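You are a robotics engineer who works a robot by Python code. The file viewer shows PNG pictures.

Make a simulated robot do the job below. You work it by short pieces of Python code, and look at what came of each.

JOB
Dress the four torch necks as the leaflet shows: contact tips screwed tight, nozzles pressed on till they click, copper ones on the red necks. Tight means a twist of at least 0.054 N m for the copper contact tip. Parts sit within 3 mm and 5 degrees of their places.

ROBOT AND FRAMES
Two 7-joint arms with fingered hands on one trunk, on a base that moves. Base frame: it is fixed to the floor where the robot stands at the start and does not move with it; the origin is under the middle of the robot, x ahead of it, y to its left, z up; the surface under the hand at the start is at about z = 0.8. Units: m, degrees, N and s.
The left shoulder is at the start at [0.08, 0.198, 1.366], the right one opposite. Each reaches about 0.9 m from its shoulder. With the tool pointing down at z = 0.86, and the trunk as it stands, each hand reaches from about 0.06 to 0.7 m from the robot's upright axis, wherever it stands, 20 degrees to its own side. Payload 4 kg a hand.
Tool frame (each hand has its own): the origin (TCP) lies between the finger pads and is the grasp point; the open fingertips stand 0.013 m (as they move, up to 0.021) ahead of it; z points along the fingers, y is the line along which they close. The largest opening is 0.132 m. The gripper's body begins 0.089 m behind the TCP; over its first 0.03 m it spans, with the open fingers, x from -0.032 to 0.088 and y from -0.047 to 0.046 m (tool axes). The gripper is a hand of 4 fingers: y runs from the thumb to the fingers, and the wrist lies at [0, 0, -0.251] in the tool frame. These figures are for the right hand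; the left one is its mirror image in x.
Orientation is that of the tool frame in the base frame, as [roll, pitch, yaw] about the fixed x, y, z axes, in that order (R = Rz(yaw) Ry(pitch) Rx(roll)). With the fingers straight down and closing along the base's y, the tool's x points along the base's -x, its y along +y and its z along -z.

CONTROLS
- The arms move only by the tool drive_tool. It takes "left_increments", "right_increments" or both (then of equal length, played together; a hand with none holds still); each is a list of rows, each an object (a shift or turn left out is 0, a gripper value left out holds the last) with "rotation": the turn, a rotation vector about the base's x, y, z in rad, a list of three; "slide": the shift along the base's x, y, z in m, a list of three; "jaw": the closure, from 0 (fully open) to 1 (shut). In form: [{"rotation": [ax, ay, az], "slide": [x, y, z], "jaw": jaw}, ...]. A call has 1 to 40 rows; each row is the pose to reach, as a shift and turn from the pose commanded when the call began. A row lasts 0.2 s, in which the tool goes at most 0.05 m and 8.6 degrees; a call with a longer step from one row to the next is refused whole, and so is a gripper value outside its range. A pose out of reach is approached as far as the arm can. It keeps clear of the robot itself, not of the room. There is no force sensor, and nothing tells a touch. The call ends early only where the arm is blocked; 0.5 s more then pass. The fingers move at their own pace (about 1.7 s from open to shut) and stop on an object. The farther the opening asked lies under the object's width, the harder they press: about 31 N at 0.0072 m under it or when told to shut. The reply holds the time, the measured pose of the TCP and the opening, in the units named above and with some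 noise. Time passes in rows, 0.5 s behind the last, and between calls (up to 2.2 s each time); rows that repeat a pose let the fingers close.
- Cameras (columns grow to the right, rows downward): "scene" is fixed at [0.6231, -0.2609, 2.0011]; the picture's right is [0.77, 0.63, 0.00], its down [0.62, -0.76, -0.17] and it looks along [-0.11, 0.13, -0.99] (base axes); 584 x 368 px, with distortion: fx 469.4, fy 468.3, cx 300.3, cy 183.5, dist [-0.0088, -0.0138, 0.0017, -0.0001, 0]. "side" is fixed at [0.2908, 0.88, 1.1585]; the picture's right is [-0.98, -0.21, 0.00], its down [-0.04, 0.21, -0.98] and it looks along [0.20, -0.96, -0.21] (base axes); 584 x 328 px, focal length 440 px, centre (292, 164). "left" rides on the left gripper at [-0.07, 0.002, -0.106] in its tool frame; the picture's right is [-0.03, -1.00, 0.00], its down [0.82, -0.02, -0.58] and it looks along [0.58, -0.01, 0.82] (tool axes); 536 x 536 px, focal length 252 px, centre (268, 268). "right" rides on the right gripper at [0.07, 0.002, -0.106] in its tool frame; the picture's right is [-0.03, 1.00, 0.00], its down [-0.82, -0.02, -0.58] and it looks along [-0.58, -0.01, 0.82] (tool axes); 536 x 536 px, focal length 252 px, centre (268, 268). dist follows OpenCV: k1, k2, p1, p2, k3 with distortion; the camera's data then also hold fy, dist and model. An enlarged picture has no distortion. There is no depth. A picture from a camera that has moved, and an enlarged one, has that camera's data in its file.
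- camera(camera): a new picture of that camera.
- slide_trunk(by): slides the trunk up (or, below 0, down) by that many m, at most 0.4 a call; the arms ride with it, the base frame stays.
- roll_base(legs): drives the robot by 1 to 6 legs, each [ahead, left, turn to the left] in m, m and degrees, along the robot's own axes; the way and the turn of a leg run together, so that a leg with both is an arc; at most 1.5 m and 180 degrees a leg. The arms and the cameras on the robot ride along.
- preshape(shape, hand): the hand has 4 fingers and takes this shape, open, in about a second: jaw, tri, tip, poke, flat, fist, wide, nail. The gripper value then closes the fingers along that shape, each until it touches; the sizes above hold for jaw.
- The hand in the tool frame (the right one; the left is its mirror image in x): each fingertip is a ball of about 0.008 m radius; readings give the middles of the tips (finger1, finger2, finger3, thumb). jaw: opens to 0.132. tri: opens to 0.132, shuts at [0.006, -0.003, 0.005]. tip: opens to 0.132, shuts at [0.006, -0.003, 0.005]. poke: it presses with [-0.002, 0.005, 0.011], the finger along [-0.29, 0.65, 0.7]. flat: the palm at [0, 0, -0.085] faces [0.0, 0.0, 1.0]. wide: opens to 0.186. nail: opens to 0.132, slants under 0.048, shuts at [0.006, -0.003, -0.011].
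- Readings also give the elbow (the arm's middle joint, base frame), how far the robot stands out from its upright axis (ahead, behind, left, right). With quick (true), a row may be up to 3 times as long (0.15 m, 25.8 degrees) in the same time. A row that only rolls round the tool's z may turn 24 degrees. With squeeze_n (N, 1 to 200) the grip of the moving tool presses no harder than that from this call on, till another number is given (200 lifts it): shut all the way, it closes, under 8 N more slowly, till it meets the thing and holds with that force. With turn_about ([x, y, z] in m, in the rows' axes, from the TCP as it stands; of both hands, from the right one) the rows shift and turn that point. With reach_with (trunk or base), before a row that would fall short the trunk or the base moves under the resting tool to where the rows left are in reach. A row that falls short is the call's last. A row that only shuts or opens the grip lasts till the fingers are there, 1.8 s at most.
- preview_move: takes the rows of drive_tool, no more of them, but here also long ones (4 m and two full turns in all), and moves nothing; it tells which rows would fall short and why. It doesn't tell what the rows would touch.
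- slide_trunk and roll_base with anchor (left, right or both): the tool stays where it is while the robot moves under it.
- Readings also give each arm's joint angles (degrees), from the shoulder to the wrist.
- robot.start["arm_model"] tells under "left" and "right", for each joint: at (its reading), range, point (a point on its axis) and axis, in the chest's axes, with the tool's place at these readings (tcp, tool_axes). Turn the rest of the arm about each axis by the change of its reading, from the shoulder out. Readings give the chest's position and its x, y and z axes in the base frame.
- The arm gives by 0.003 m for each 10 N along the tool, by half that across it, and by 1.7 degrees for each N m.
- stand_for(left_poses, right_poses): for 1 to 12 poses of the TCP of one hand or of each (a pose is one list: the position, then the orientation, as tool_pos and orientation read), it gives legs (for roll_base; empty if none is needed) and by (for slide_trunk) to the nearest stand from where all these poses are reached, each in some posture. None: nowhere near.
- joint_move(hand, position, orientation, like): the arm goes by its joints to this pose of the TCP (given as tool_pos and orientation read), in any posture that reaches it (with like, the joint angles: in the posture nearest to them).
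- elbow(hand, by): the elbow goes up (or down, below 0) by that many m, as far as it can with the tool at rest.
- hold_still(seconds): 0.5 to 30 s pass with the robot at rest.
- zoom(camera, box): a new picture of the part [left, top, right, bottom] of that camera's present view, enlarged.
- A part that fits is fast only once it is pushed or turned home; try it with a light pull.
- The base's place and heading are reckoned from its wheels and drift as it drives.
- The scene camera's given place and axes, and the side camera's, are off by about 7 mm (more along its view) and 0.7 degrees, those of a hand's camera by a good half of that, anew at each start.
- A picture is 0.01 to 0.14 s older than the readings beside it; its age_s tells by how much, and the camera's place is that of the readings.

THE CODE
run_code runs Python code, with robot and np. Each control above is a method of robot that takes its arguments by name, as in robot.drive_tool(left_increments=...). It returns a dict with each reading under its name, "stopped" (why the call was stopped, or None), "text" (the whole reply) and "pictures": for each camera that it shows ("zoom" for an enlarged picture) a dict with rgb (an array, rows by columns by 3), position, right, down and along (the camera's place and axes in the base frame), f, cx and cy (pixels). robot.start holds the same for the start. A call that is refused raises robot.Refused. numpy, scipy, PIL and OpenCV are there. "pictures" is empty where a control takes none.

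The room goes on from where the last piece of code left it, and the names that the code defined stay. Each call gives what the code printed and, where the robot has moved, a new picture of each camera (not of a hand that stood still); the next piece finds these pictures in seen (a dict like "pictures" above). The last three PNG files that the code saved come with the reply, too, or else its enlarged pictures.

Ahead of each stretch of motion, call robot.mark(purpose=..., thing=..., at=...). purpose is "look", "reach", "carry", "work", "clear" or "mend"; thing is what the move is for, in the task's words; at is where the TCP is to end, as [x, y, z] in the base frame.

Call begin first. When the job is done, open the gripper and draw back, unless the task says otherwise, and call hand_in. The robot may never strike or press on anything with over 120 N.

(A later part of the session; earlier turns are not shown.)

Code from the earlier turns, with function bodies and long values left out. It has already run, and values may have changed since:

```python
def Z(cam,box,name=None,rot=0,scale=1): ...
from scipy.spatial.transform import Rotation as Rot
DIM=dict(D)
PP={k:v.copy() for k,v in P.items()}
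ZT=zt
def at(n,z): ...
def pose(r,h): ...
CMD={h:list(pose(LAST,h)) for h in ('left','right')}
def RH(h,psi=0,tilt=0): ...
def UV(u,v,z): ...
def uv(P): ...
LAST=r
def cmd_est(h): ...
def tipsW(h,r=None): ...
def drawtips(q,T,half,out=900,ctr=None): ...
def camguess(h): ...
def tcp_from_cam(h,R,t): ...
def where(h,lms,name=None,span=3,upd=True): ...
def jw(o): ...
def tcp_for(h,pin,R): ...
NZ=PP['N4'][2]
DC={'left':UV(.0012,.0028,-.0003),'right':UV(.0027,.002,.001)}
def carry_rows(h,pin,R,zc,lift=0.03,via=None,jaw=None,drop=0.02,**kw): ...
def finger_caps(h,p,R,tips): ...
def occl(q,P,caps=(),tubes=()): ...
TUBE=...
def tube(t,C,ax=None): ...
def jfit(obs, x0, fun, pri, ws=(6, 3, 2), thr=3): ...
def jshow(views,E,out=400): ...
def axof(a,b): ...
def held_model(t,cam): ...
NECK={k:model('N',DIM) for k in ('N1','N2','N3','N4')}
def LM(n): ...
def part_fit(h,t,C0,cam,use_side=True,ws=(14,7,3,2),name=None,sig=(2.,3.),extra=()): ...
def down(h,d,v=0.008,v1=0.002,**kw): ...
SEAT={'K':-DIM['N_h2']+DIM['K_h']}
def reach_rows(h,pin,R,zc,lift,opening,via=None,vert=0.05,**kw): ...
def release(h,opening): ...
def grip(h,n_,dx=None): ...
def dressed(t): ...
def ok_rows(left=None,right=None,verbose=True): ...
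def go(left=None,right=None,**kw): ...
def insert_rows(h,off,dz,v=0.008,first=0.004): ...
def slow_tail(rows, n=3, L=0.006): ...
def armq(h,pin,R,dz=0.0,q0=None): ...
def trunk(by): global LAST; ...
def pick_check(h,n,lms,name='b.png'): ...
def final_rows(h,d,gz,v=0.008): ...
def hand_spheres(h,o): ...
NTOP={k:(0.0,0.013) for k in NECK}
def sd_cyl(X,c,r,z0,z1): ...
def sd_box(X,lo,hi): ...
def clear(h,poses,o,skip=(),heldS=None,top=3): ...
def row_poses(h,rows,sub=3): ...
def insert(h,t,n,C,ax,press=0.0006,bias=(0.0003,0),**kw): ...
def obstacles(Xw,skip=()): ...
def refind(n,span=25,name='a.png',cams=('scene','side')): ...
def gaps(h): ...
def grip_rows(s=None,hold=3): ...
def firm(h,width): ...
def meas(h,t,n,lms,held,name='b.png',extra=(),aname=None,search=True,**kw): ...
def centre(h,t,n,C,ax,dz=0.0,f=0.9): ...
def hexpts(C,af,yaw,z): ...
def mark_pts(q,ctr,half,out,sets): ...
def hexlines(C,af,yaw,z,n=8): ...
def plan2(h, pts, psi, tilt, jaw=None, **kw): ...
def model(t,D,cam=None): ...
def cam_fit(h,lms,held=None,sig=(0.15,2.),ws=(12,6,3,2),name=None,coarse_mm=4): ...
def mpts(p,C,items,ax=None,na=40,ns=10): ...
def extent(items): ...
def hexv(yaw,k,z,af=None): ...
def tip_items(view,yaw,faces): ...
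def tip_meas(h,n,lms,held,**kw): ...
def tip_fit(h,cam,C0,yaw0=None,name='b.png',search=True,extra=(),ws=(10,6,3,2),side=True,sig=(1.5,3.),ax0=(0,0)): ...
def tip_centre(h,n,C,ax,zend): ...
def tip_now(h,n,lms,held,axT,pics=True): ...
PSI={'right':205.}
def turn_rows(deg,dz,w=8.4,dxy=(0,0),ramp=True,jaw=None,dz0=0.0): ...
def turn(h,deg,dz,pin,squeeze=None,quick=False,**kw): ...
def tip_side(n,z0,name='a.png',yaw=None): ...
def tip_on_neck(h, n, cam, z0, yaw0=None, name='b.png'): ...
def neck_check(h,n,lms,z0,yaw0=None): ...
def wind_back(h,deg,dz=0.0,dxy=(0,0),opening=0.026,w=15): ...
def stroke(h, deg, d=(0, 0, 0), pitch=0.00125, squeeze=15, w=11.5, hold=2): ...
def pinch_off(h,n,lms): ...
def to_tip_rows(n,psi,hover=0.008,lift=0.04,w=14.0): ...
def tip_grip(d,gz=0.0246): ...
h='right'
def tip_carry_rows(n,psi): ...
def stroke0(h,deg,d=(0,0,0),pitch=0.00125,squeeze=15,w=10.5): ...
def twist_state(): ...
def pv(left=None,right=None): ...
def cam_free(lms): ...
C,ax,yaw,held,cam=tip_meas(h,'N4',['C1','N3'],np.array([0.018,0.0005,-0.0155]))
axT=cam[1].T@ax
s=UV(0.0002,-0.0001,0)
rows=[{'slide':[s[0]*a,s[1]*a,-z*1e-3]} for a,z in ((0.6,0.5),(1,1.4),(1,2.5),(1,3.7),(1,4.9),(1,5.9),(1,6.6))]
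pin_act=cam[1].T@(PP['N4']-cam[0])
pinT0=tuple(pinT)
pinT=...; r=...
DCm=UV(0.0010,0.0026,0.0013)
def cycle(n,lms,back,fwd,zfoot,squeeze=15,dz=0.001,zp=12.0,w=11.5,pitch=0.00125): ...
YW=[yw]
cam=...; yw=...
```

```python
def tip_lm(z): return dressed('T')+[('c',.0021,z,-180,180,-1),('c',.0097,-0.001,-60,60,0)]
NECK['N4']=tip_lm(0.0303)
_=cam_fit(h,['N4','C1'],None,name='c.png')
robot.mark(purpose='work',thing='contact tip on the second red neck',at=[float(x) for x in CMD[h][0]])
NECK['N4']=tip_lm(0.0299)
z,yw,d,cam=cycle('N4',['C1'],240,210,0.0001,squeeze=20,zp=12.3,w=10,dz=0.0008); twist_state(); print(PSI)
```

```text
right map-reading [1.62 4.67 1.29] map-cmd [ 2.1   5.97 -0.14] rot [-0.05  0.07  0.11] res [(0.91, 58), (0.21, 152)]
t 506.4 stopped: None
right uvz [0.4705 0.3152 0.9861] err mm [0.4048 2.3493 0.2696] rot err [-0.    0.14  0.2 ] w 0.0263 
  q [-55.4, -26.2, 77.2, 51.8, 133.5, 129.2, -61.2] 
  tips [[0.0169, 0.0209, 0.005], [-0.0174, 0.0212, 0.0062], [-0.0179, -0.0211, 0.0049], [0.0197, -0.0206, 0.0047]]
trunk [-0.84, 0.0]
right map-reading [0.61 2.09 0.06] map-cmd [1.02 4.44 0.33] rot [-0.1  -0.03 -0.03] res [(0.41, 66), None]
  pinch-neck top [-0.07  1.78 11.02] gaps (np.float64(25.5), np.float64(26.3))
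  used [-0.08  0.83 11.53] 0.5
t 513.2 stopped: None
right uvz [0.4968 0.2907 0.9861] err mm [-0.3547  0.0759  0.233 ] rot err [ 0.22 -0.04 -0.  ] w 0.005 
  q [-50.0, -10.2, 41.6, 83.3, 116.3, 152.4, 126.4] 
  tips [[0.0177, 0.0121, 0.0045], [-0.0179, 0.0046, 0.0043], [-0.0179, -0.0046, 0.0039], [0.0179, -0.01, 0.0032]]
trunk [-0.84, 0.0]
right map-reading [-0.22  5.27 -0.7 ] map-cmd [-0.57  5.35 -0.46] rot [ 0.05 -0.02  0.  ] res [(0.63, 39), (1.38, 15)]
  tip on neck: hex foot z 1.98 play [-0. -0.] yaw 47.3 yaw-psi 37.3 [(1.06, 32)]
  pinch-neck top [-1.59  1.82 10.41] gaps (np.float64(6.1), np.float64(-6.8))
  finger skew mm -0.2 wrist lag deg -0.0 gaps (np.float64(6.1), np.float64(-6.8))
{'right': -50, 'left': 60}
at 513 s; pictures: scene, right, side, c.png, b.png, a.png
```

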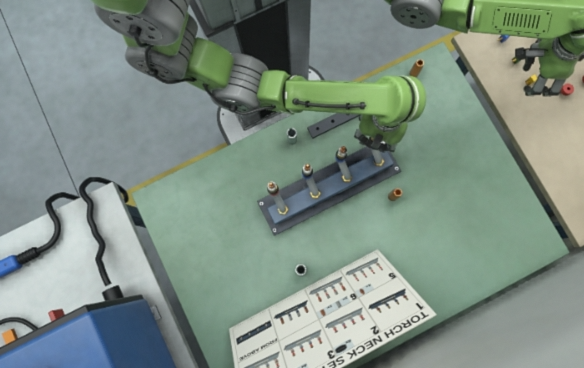

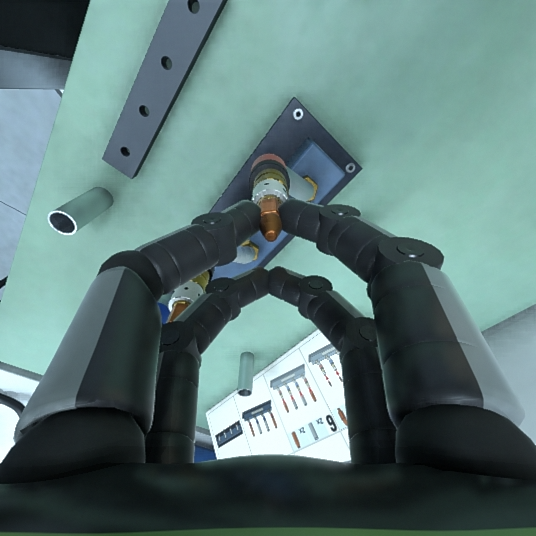

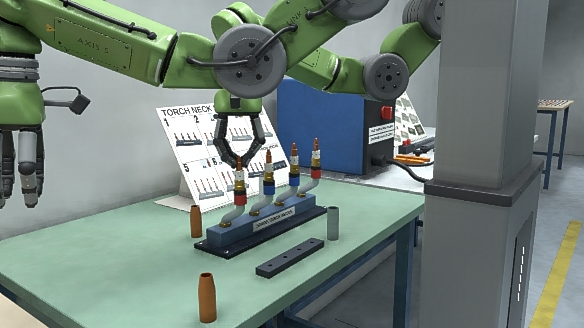

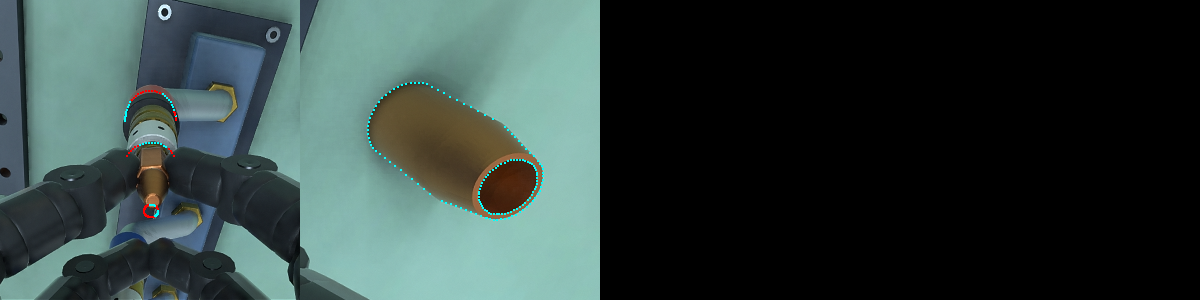

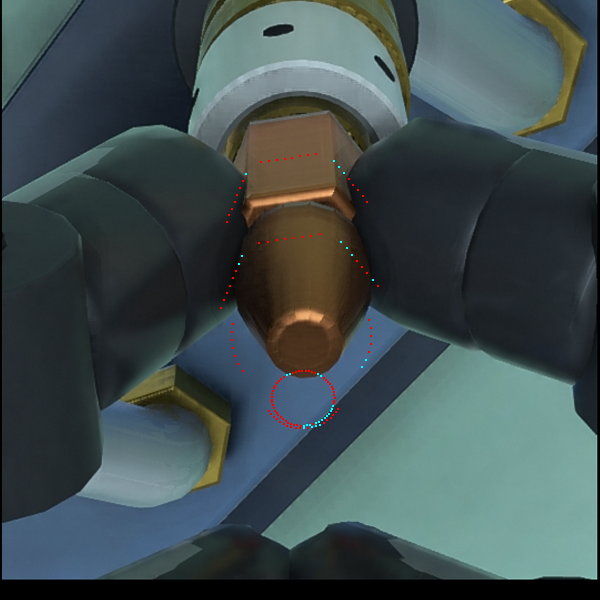

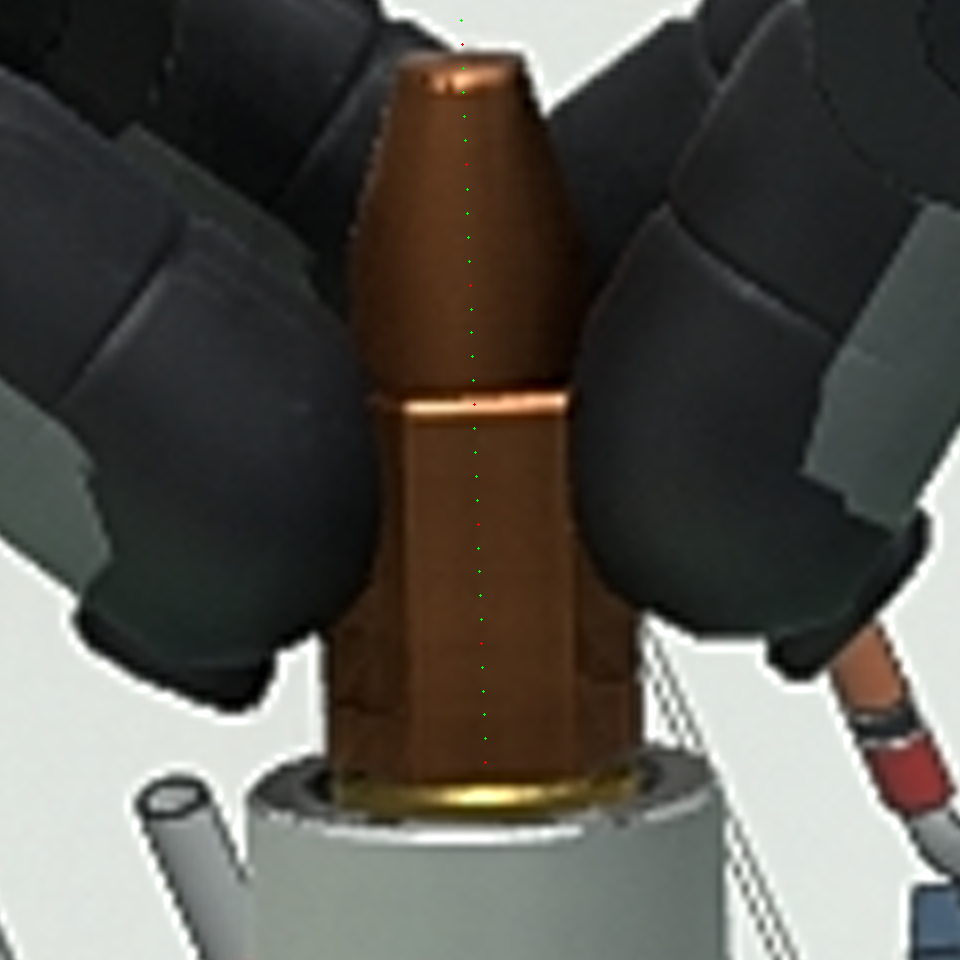

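```python
NECK['N4']=dressed('T')
r=stroke0(h,-18,(0,0,0),pitch=0,squeeze=200,w=4.0); twist_state(); q=tip_side('N4',0,'a.png')
Z('right',(220,160,320,260),'b.png')
```

```text
t 515.0 stopped: None
right uvz [0.4922 0.289  0.9853] err mm [-0.0228  0.9652 -0.567 ] rot err [-0.  -0.1  0.2] w 0.0054 
  q [-50.5, -9.3, 37.9, 87.1, 113.7, 155.2, 142.0] 
  tips [[0.0177, 0.0121, 0.0045], [-0.0181, 0.0042, 0.0021], [-0.0174, -0.0056, 0.0033], [0.017, -0.0089, 0.0033]]
trunk [-0.84, 0.0]
  finger skew mm 0.7 wrist lag deg 0.2 gaps (np.float64(5.0), np.float64(-6.2))
at 515 s; pictures: scene, right, side, a.png, b.png
```

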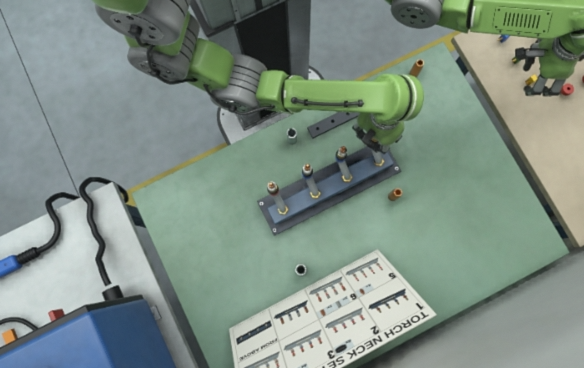

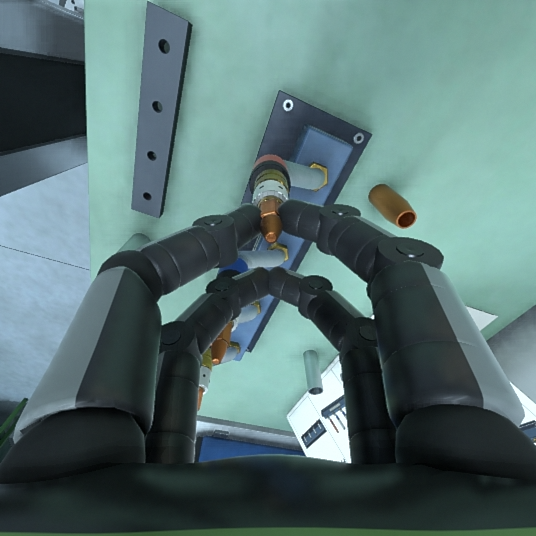

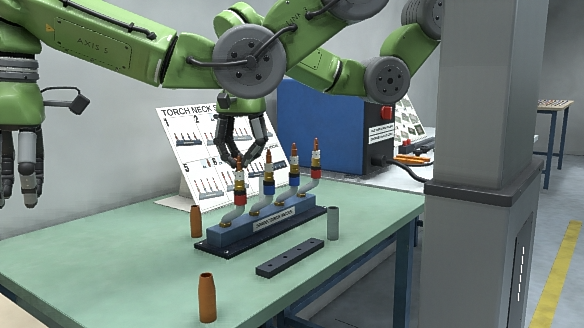

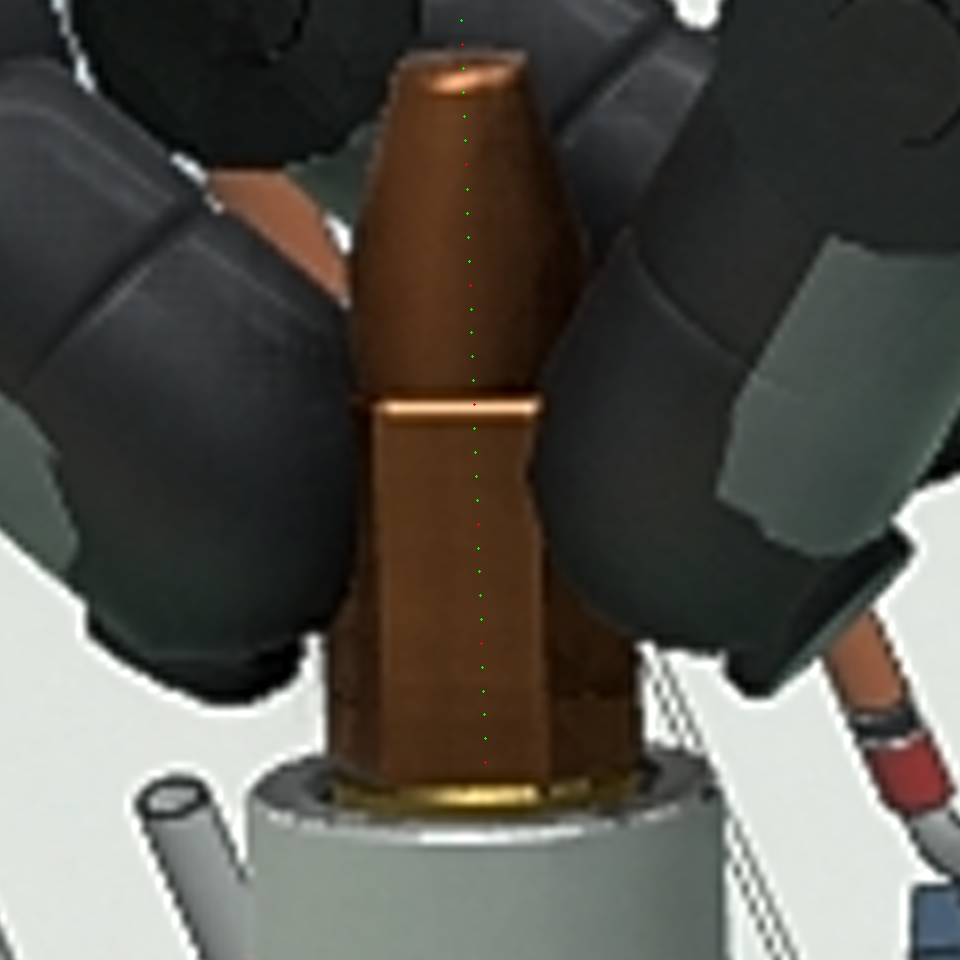

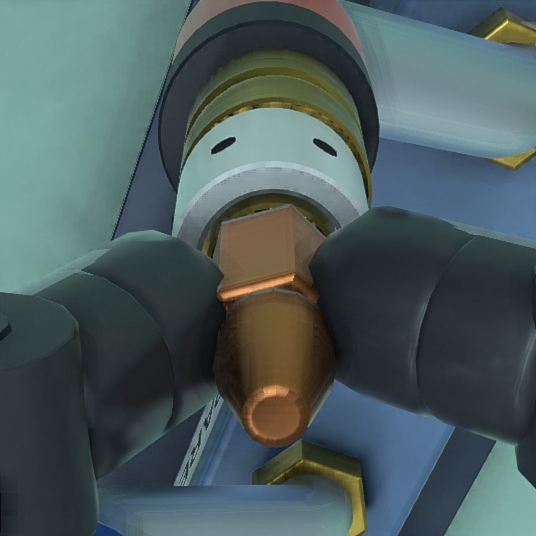

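```python
r=stroke0(h,-12,(0,0,0),pitch=0,squeeze=200,w=4.0); twist_state(); q=tip_side('N4',0,'a.png')
Z('right',(220,160,320,260),'b.png')
```

```text
t 516.4 stopped: None
right uvz [0.4879 0.2913 0.9852] err mm [-0.6466  4.1014 -0.667 ] rot err [0.34 0.12 0.2 ] w 0.0044 
  q [-50.7, -8.3, 35.4, 89.5, 112.1, 157.4, 152.6] 
  tips [[0.0179, 0.01, 0.0044], [-0.0181, 0.0042, 0.0021], [-0.0174, -0.0056, 0.0033], [0.0205, -0.0079, 0.0034]]
trunk [-0.84, 0.0]
  finger skew mm -2.6 wrist lag deg 0.2 gaps (np.float64(1.9), np.float64(-6.2))
at 516 s; pictures: scene, right, side, a.png, b.png
```

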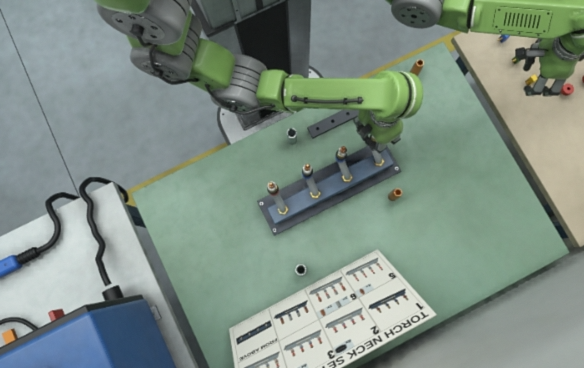

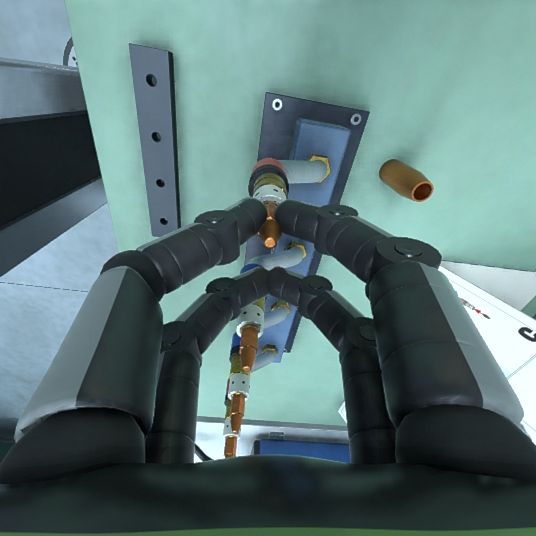

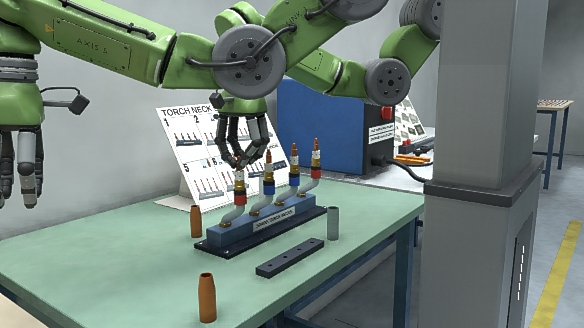

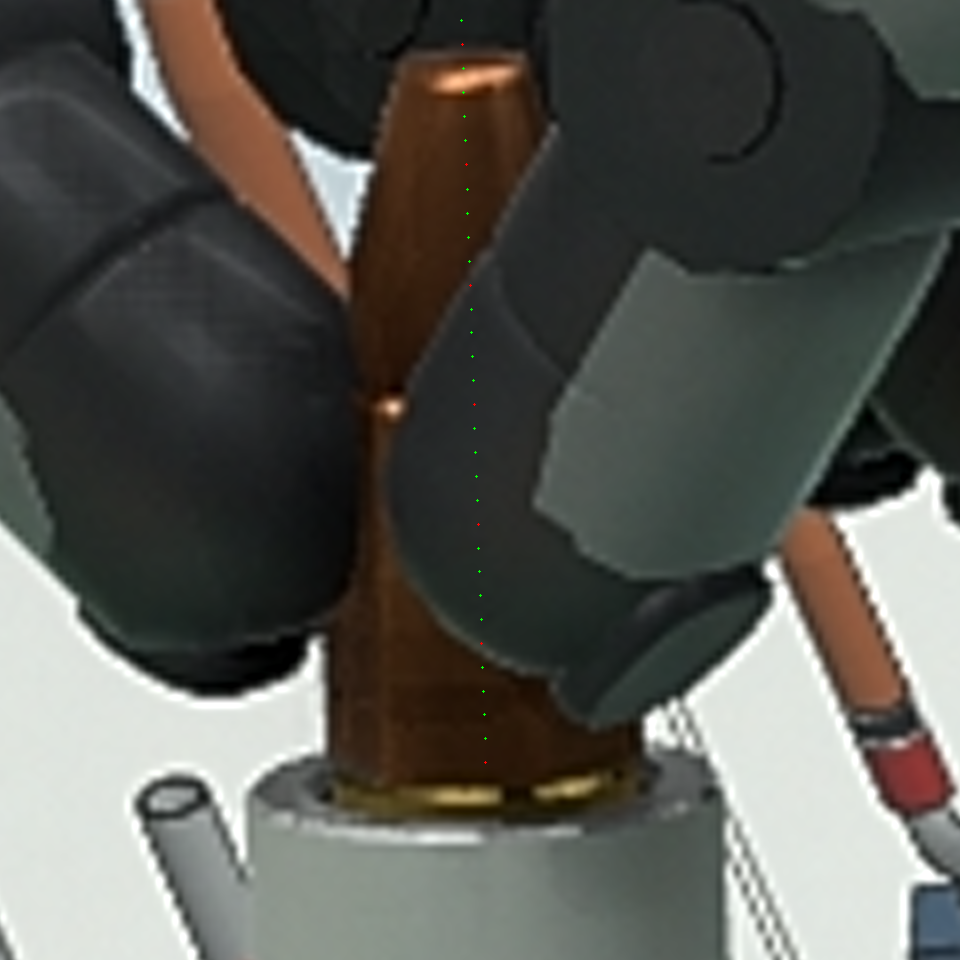

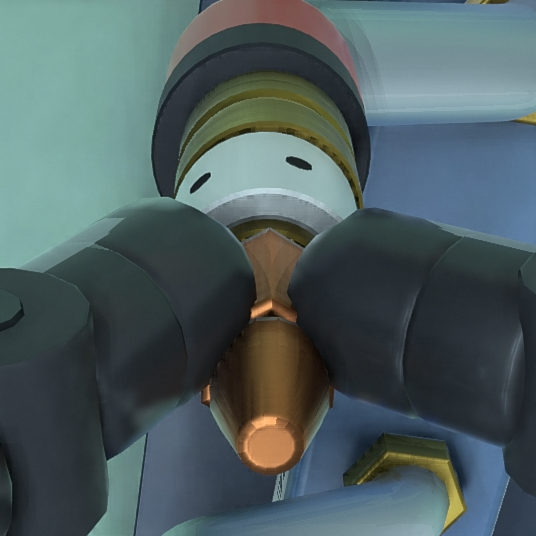

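```python
wind_back(h,32,dz=0.0,w=8,opening=0.023)
NECK['N4']=tip_lm(0.0296)
cam=cam_fit(h,['N4','G1','G2','C1'],None,name='c.png')
d=uv(cam[0]+cam[1]@np.r_[pinT,0.005]-PP['N4'])*1e3; print('pinch-neck',d.round(2),'by cmd',(uv(CMD[h][0]+DCm+CMD[h][1]@np.r_[pinT,0.005]-PP['N4'])*1e3).round(2))
q=tip_side('N4',0,'a.png'); Z('right',(220,160,320,260),'b.png')
```

```text
t 519.2 stopped: None
right uvz [0.4965 0.2915 0.9851] err mm [-1.134   0.5567 -0.767 ] rot err [0.29 0.09 0.1 ] w 0.0239 
  q [-50.0, -9.6, 40.5, 83.9, 116.0, 152.9, 123.8] 
  tips [[0.0175, 0.0206, 0.0052], [-0.0183, 0.0196, 0.0053], [-0.0179, -0.0194, 0.005], [0.0189, -0.0195, 0.0048]]
trunk [-0.84, 0.0]
right map-reading [1.19 2.94 2.23] map-cmd [0.06 3.49 1.47] rot [0.07 0.05 0.11] res [(0.46, 115), (0.45, 129), (0.3, 132), (0.7, 6)]
pinch-neck [-0.98 -0.04 12.37] by cmd [-0.01 -0.95 12.09]
at 519 s; pictures: scene, right, side, c.png, a.png, b.png
```

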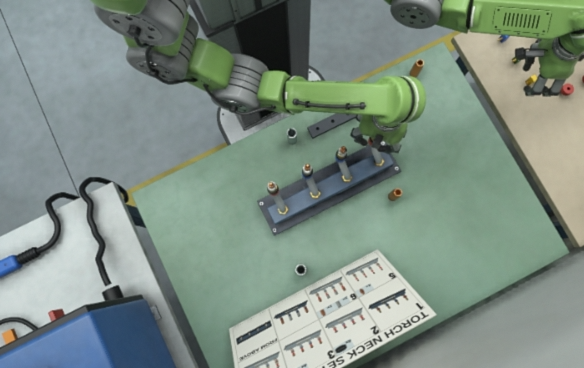

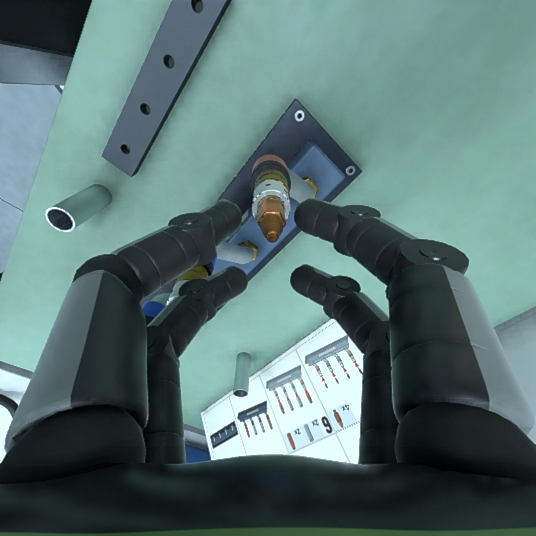

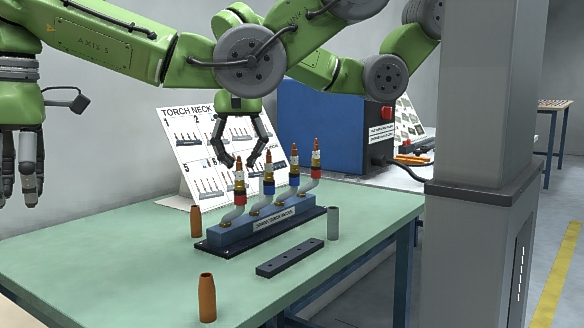

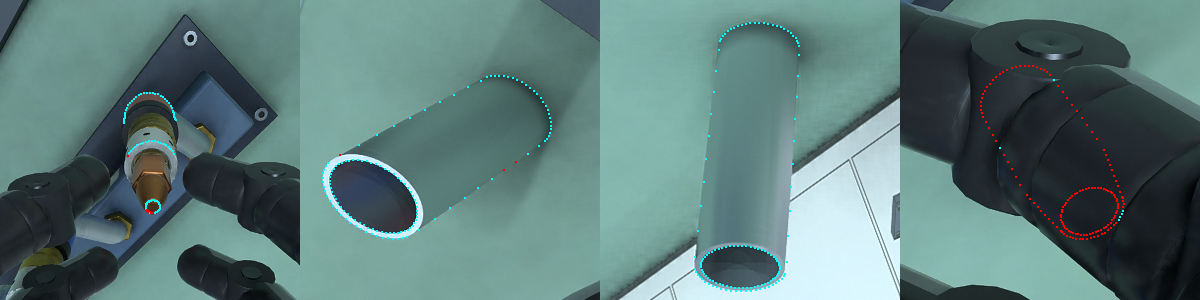

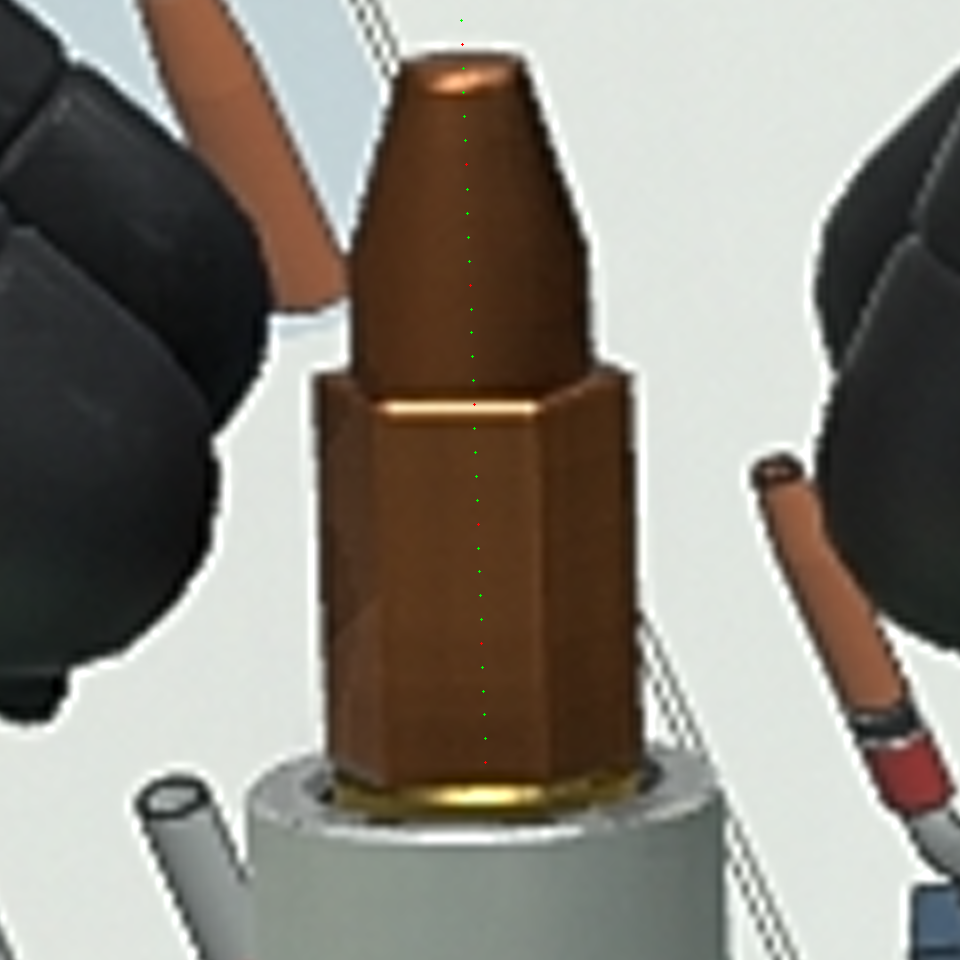

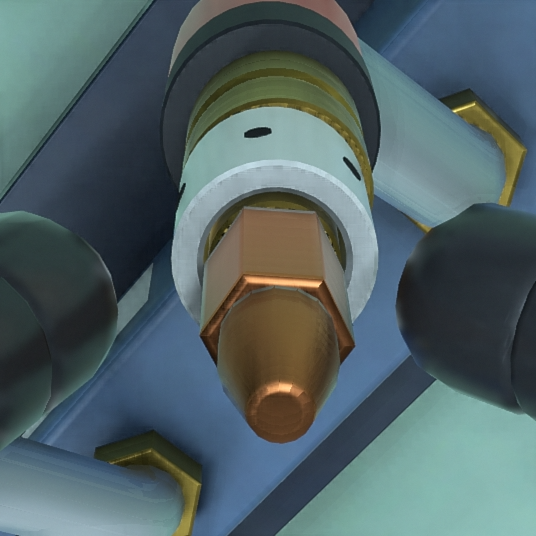

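```python
r=stroke(h,-21,UV(0.0011,-0.0001,-0.0005),squeeze=200,w=5,pitch=0,hold=3); twist_state()
def cam_free(lms,held=None): return cam_fit('right',lms,held,sig=(1.0,3.0))
A=cam_free(['N4','C1','G2'])
print('turn vs commanded',np.degrees(Rot.from_matrix(A[1]@CMD[h][1].T).as_rotvec()).round(2))
q=tip_side('N4',0,'a.png'); Z('right',(220,160,320,260),'b.png')
```

```text
t 523.0 stopped: None
right uvz [0.4925 0.2899 0.9844] err mm [-0.4832  2.0897 -0.967 ] rot err [ 0.2  -0.01  0.8 ] w 0.0048 
  q [-50.3, -9.8, 39.1, 86.0, 114.5, 154.5, 143.1] 
  tips [[0.0184, 0.0117, 0.0041], [-0.0182, 0.0047, 0.0035], [-0.0175, -0.0046, 0.0038], [0.0165, -0.0088, 0.0041]]
trunk [-0.84, 0.0]
  finger skew mm 1.9 wrist lag deg 0.8 gaps (np.float64(4.5), np.float64(-6.7))
right map-reading [0.55 1.55 1.79] map-cmd [0.07 3.64 0.82] rot [-0.1  -0.24  0.05] res [(0.38, 111), (0.39, 152), (0.33, 128)]
turn vs commanded [0.12 0.17 0.62]
at 523 s; pictures: scene, right, side, a.png, b.png
```

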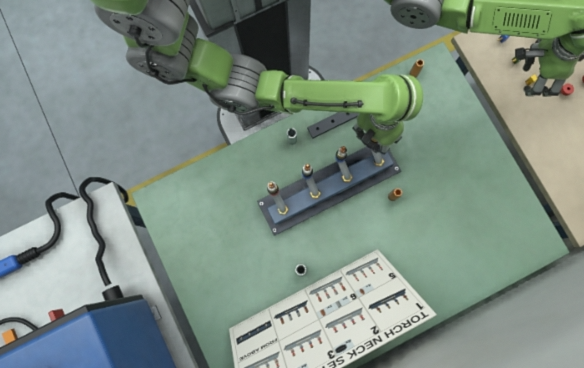

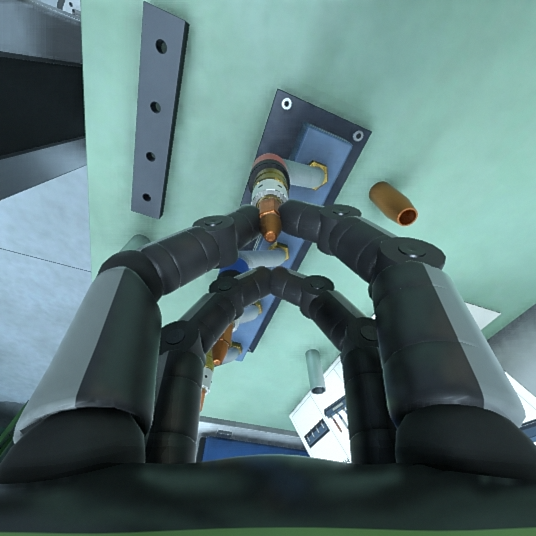

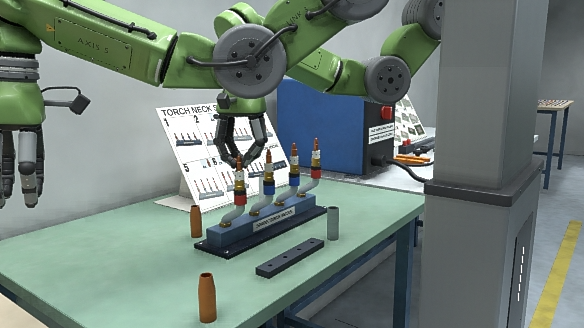

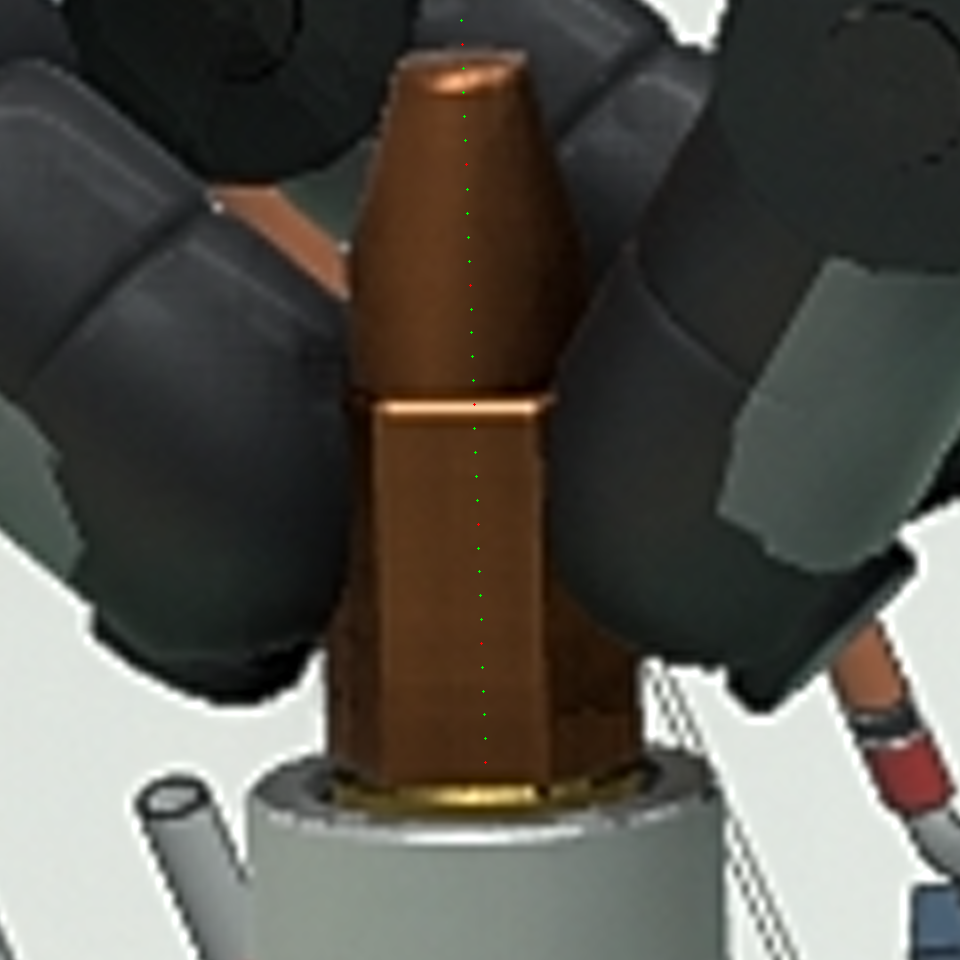

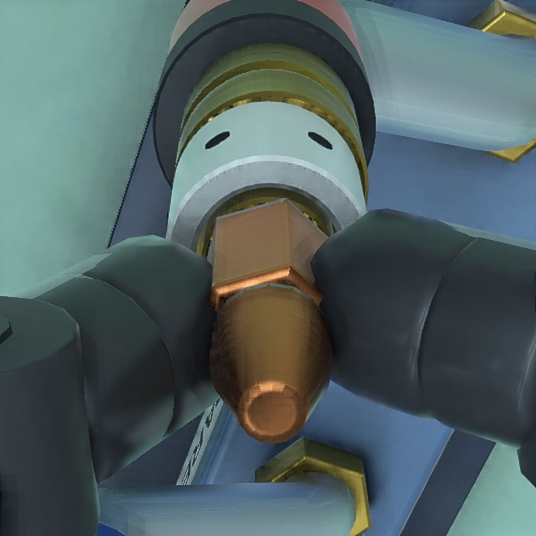

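```python
print({k:round(v*1e3,2) for k,v in DIM.items()}); print(TUBE,SEAT)
print({k:uv(v).round(4) for k,v in PP.items() if k[0] in 'NGC'})
Z('side',(150,95,300,215),'a.png')
Z('side',(180,195,215,245),'b.png')
```

```text
{'N_r1': np.float64(6.05), 'N_ri': np.float64(4.55), 'N_h1': np.float64(20.0), 'N_r2': np.float64(7.41), 'N_h2': np.float64(48.44), 'N_rc': np.float64(12.86), 'N_hc': np.float64(68.35), 'K_ro': np.float64(12.96), 'K_ri': np.float64(8.0), 'K_h': np.float64(9.53), 'B_ro': np.float64(10.01), 'B_ri': np.float64(8.45), 'B_h': np.float64(19.61), 'W_ro': np.float64(9.69), 'W_ri': np.float64(6.76), 'W_h': np.float64(17.22), 'G_ro': np.float64(12.58), 'G_ri': np.float64(10.81), 'G_h': np.float64(70.11), 'C_rt': np.float64(9.12), 'C_ri': np.float64(7.6), 'C_hc': np.float64(23.54), 'T_rt': np.float64(2.03), 'T_ro': 6.4, 'T_ri': -1000.0, 'T_h': 37.5}
{'K': ('K_ro', 'K_ri', 'K_h'), 'B': ('B_ro', 'B_ri', 'B_h'), 'W': ('W_ro', 'W_ri', 'W_h'), 'G': ('G_ro', 'G_ri', 'G_h'), 'C': ('G_ro', 'C_ri', 'G_h'), 'T': ('T_ro', 'T_ri', 'T_h')} {'K': -0.0384, 'B': -0.0186, 'W': -0.0009, 'G': 0.0317, 'C': 0.0317}
{'N1': array([0.4876, 0.038 , 0.9701]), 'N2': array([0.4875, 0.1282, 0.9701]), 'N3': array([0.4875, 0.2183, 0.9701]), 'N4': array([0.4876, 0.3085, 0.9701]), 'G1': array([0.3716, 0.1437, 0.8715]), 'C1': array([0.625 , 0.3086, 0.8715]), 'C2': array([0.3538, 0.5238, 0.8715]), 'G2': array([0.6838, 0.0111, 0.8715])}
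at 523 s; pictures: a.png, b.png
```

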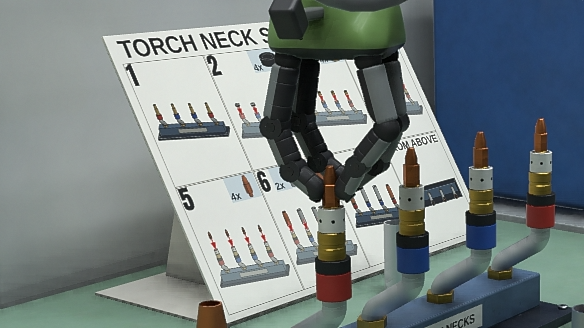

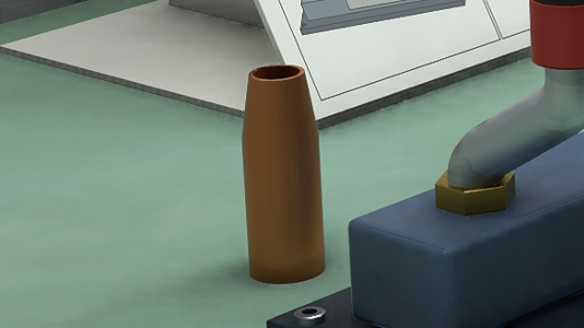

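```python
NTOP['N4']=(0.0295,0.0064)
for n in ('N1','N2','N3','N4'): NECK[n]=tip_lm(0.0296)
GZ=0.8715-0.029
def to_noz_rows(h,n,psi,tilt,t0,lift=0.04,hover=0.012,opening=0.046,zc=0.0,w=8.0,v=0.035,via=None,rs=(0.12,0.75)):
    R=RH(h,psi,tilt); g=tcp_for(h,at(n,GZ+hover),R)-DC[h]; p0=CMD[h][0]; zt=max(p0[2]+lift+0.012,zc)
    pts=[np.r_[p0[:2],zt]]+(via or [])+[np.r_[g[:2],zt],g]
    return plan2(h,pts,(PSI[h],psi),(t0,tilt),jw(opening),rs=rs,js=(0.2,1),blend=[0.018]+[0.05]*len(via or [])+[min(0.1,zt-g[2]-0.045)],v=v,w=w,v0=0.008,v1=0.002,acc=0.005)
DC['right']=UV(0.0014,0.0028,0.0013)
for psi,tilt in ((30,0),(30,10),(10,0),(10,10),(40,12)):
    rows=to_noz_rows('right','C1',psi,tilt,0); print(psi,tilt,len(rows),pv(right=rows),clear('right',row_poses('right',rows)[9:],(0.026,0.046),skip=('C1',),top=3))
    for z in (1.052,1.02,0.973):
        e,q=armq('right',at('N1',z),RH('right',psi,tilt),q0=[-8,-60,70,97,127,138,10]); print('   N1',z,round(e,1),np.round(q))
```

```text
30 0 21 every row is in reach [('N4', 22, 0), ('N3', 40, 0), ('bar', 46, 53)]
   N1 1.052 0.0 [-11. -59.  86.  88. 116. 153.   7.]
   N1 1.02 0.0 [-11. -55.  78.  89. 122. 146.  12.]
   N1 0.973 0.0 [-11. -50.  66.  91. 129. 137.  19.]
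30 10 21 every row is in reach [('N4', 22, 0), ('N3', 40, 0), ('bar', 46, 53)]
   N1 1.052 0.0 [ -7. -60.  73. 105. 130. 141.  14.]
   N1 1.02 0.0 [ -7. -57.  66. 105. 135. 133.  19.]
   N1 0.973 0.0 [ -7. -54.  59. 103. 142. 122.  26.]
10 0 19 every row is in reach [('N4', 22, 0), ('N3', 40, 0), ('bar', 53, 47)]
   N1 1.052 0.0 [ -9. -58.  85.  88. 115. 154.  24.]
   N1 1.02 0.0 [ -9. -53.  74.  91. 119. 149.  28.]
   N1 0.973 0.0 [ -9. -47.  63.  93. 127. 139.  36.]
10 10 19 every row is in reach [('N4', 21, 0), ('N3', 40, 0), ('bar', 53, 47)]
   N1 1.052 0.0 [ -9. -57.  69. 108. 124. 143.  33.]
   N1 1.02 0.0 [ -9. -54.  62. 108. 130. 134.  39.]
   N1 0.973 0.0 [ -9. -53.  56. 105. 138. 122.  47.]
40 12 22 every row is in reach [('N4', 22, 0), ('N3', 40, 0), ('bar', 42, 56)]
   N1 1.052 0.0 [ -4. -61.  73. 106. 135. 138.   5.]
   N1 1.02 0.0 [ -4. -58.  66. 106. 140. 131.   9.]
   N1 0.973 0.0 [ -4. -56.  59. 103. 146. 120.  15.]
at 523 s; pictures: scene, side
```

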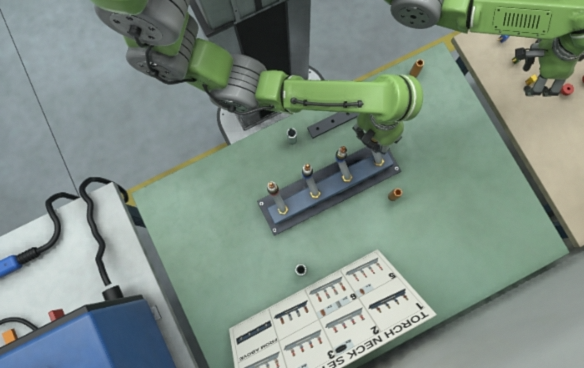

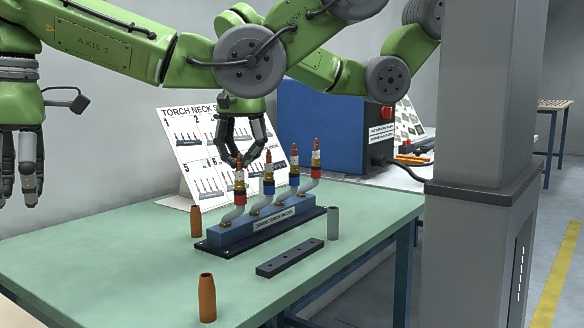

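```python
h='right'
robot.mark(purpose='clear',thing='contact tip on the second red neck',at=[float(x) for x in CMD[h][0]])
release(h,0.026)
rows=to_noz_rows(h,'C1',5,0,0)
robot.mark(purpose='reach',thing='first copper nozzle',at=[float(x) for x in tcp_for(h,at('C1',GZ),RH(h,5))])
r=go(right=rows,squeeze_n=9); PSI[h]=5
print(uv(np.array(r['right_elbow'])))
cam,d=pick_check(h,'C1',[])
```

```text
t 528.4 stopped: None
right uvz [0.6409 0.3084 0.8579] err mm [-0.622   1.0293 -0.3   ] rot err [-0.19  0.07 -0.  ] w 0.0453 
  q [-38.5, 18.1, 28.0, 37.0, 149.1, 100.0, 92.9] 
  tips [[0.0188, 0.0319, 0.0045], [-0.0183, 0.0306, 0.0055], [-0.0187, -0.0308, 0.0054], [0.0177, -0.0312, 0.0048]]
trunk [-0.84, 0.0]
[0.4063 0.1197 1.1855]
right map-reading [1.78 2.13 0.89] map-cmd [1.16 3.16 0.59] rot [0.08 0.02 0.01] res [(0.17, 152)]
pinch - part foot (mm) [-0.2484  0.341  52.4032]
at 528 s; pictures: scene, right, side, b.png
```

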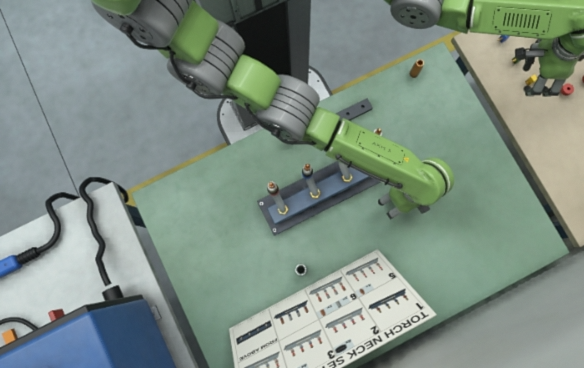

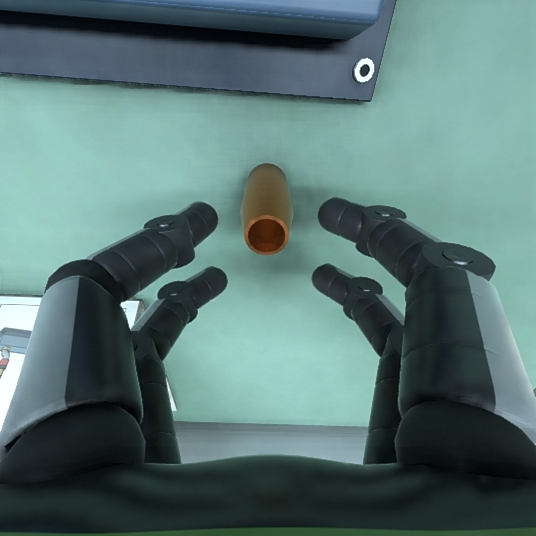

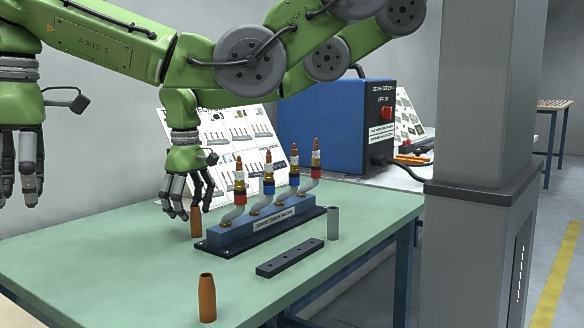

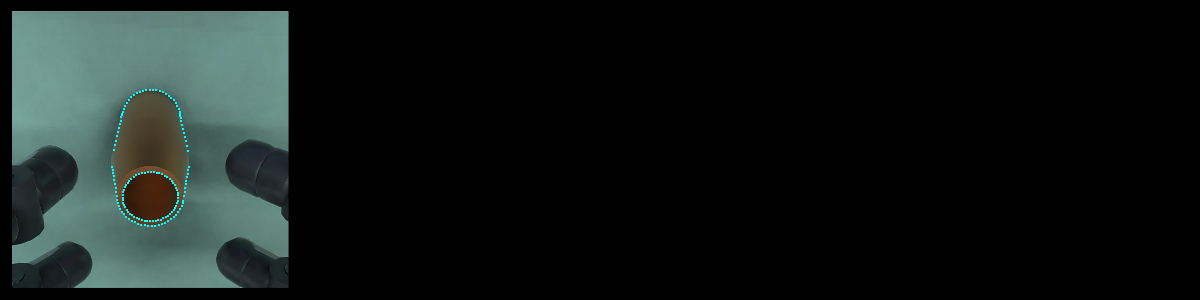

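```python
def noz_grip(h,d,squeeze=9):
    rows=final_rows(h,d,GZ-ZT,v=0.005); rows+=[dict(rows[-1],jaw=1.0)]*4
    r=go(**{h:rows},squeeze_n=squeeze); firm(h,25.2); return r
r=noz_grip(h,d)
cam,d=pick_check(h,'C1',[])
Z('side',(165,180,230,245),'a.png')
```

```text
t 531.3 stopped: None
right uvz [0.6397 0.3062 0.846 ] err mm [-2.0607 -0.8282 -0.8848] rot err [-0.09  0.03 -0.  ] w 0.0161 
  q [-38.5, 19.5, 25.6, 36.0, 150.3, 97.2, 94.1] 
  tips [[0.0182, 0.0192, 0.005], [-0.0186, 0.006, 0.0038], [-0.0182, -0.0058, 0.0046], [0.0183, -0.0191, 0.0048]]
trunk [-0.84, 0.0]
right gaps 22.3 -4.2
right map-reading [2.81 4.08 0.78] map-cmd [ 0.75  3.25 -0.11] rot [ 0.06 -0.04 -0.04] res [(0.16, 144)]
pinch - part foot (mm) [-0.4016  0.0917 40.3873]
at 531 s; pictures: scene, right, side, b.png, a.png
```

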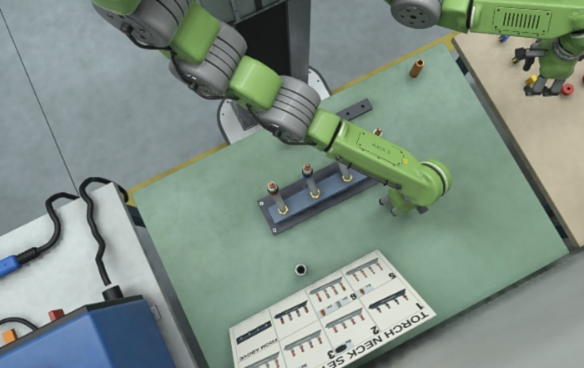

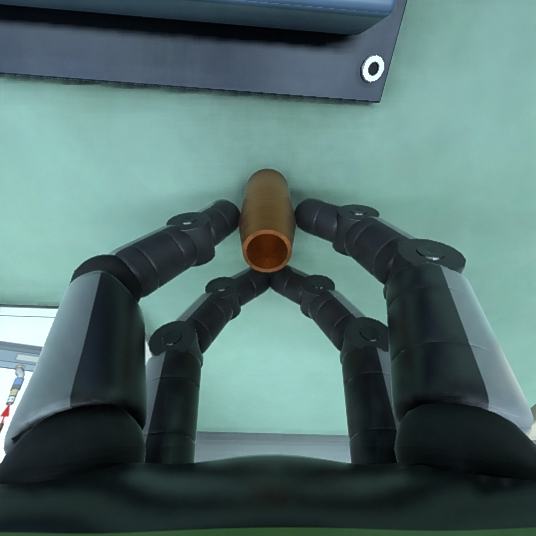

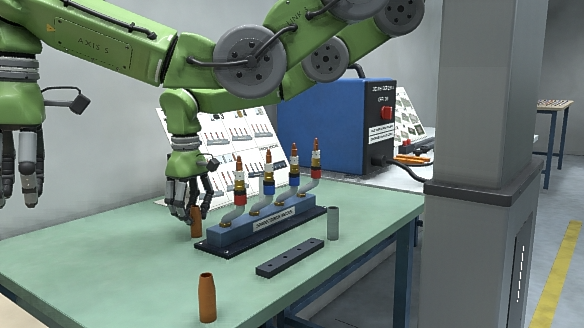

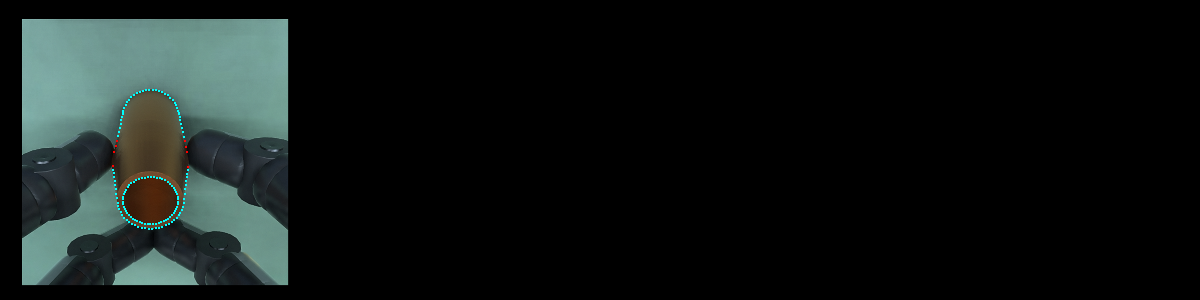

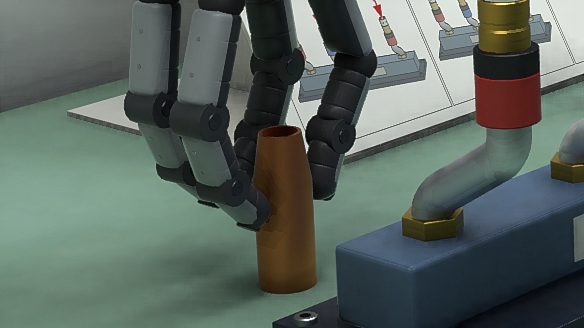

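```python
HS=np.array([[0.018,0,z,0.0126] for z in (0.005,0.02,0.034)]+[[0.018+0.009*np.cos(a),0.009*np.sin(a),0.0425,0.0036] for a in np.arange(8)*np.pi/4])
def noz_carry_rows(h,n,psi,tilt=0,zb=0.010,via=None,lift=0.10):
    R=RH(h,psi,tilt); pin=at(n,NZ+zb+0.0405)
    rows=carry_rows(h,pin,R,1.056,lift=lift,drop=0.03,v=0.03,via=via)
    return slow_tail(rows,3,0.008)
rows=noz_carry_rows(h,'N1',35); print(len(rows),pv(right=rows))
c=clear(h,row_poses(h,rows),0.024,skip=('C1',),heldS=HS,top=5); print(c)
ps=row_poses(h,rows); print([(np.round(uv(p+R@[0.018,0,0.046]-PP['N1'])*1e3).astype(int).tolist()) for p,R in ps[2::3]][-12:])
```

```text
24 every row is in reach
[('N1', -19, 71), ('N2', 28, 44), ('bar', 38, 0), ('N4', 57, 0), ('N3', 66, 36)]
[[64, 122, 41], [51, 96, 41], [37, 70, 41], [24, 45, 41], [12, 22, 41], [3, 5, 36], [0, 0, 22], [0, 0, 17], [0, 0, 13], [0, 0, 11], [0, 0, 10], [0, 0, 9]]
at 531 s; pictures: scene, side
```

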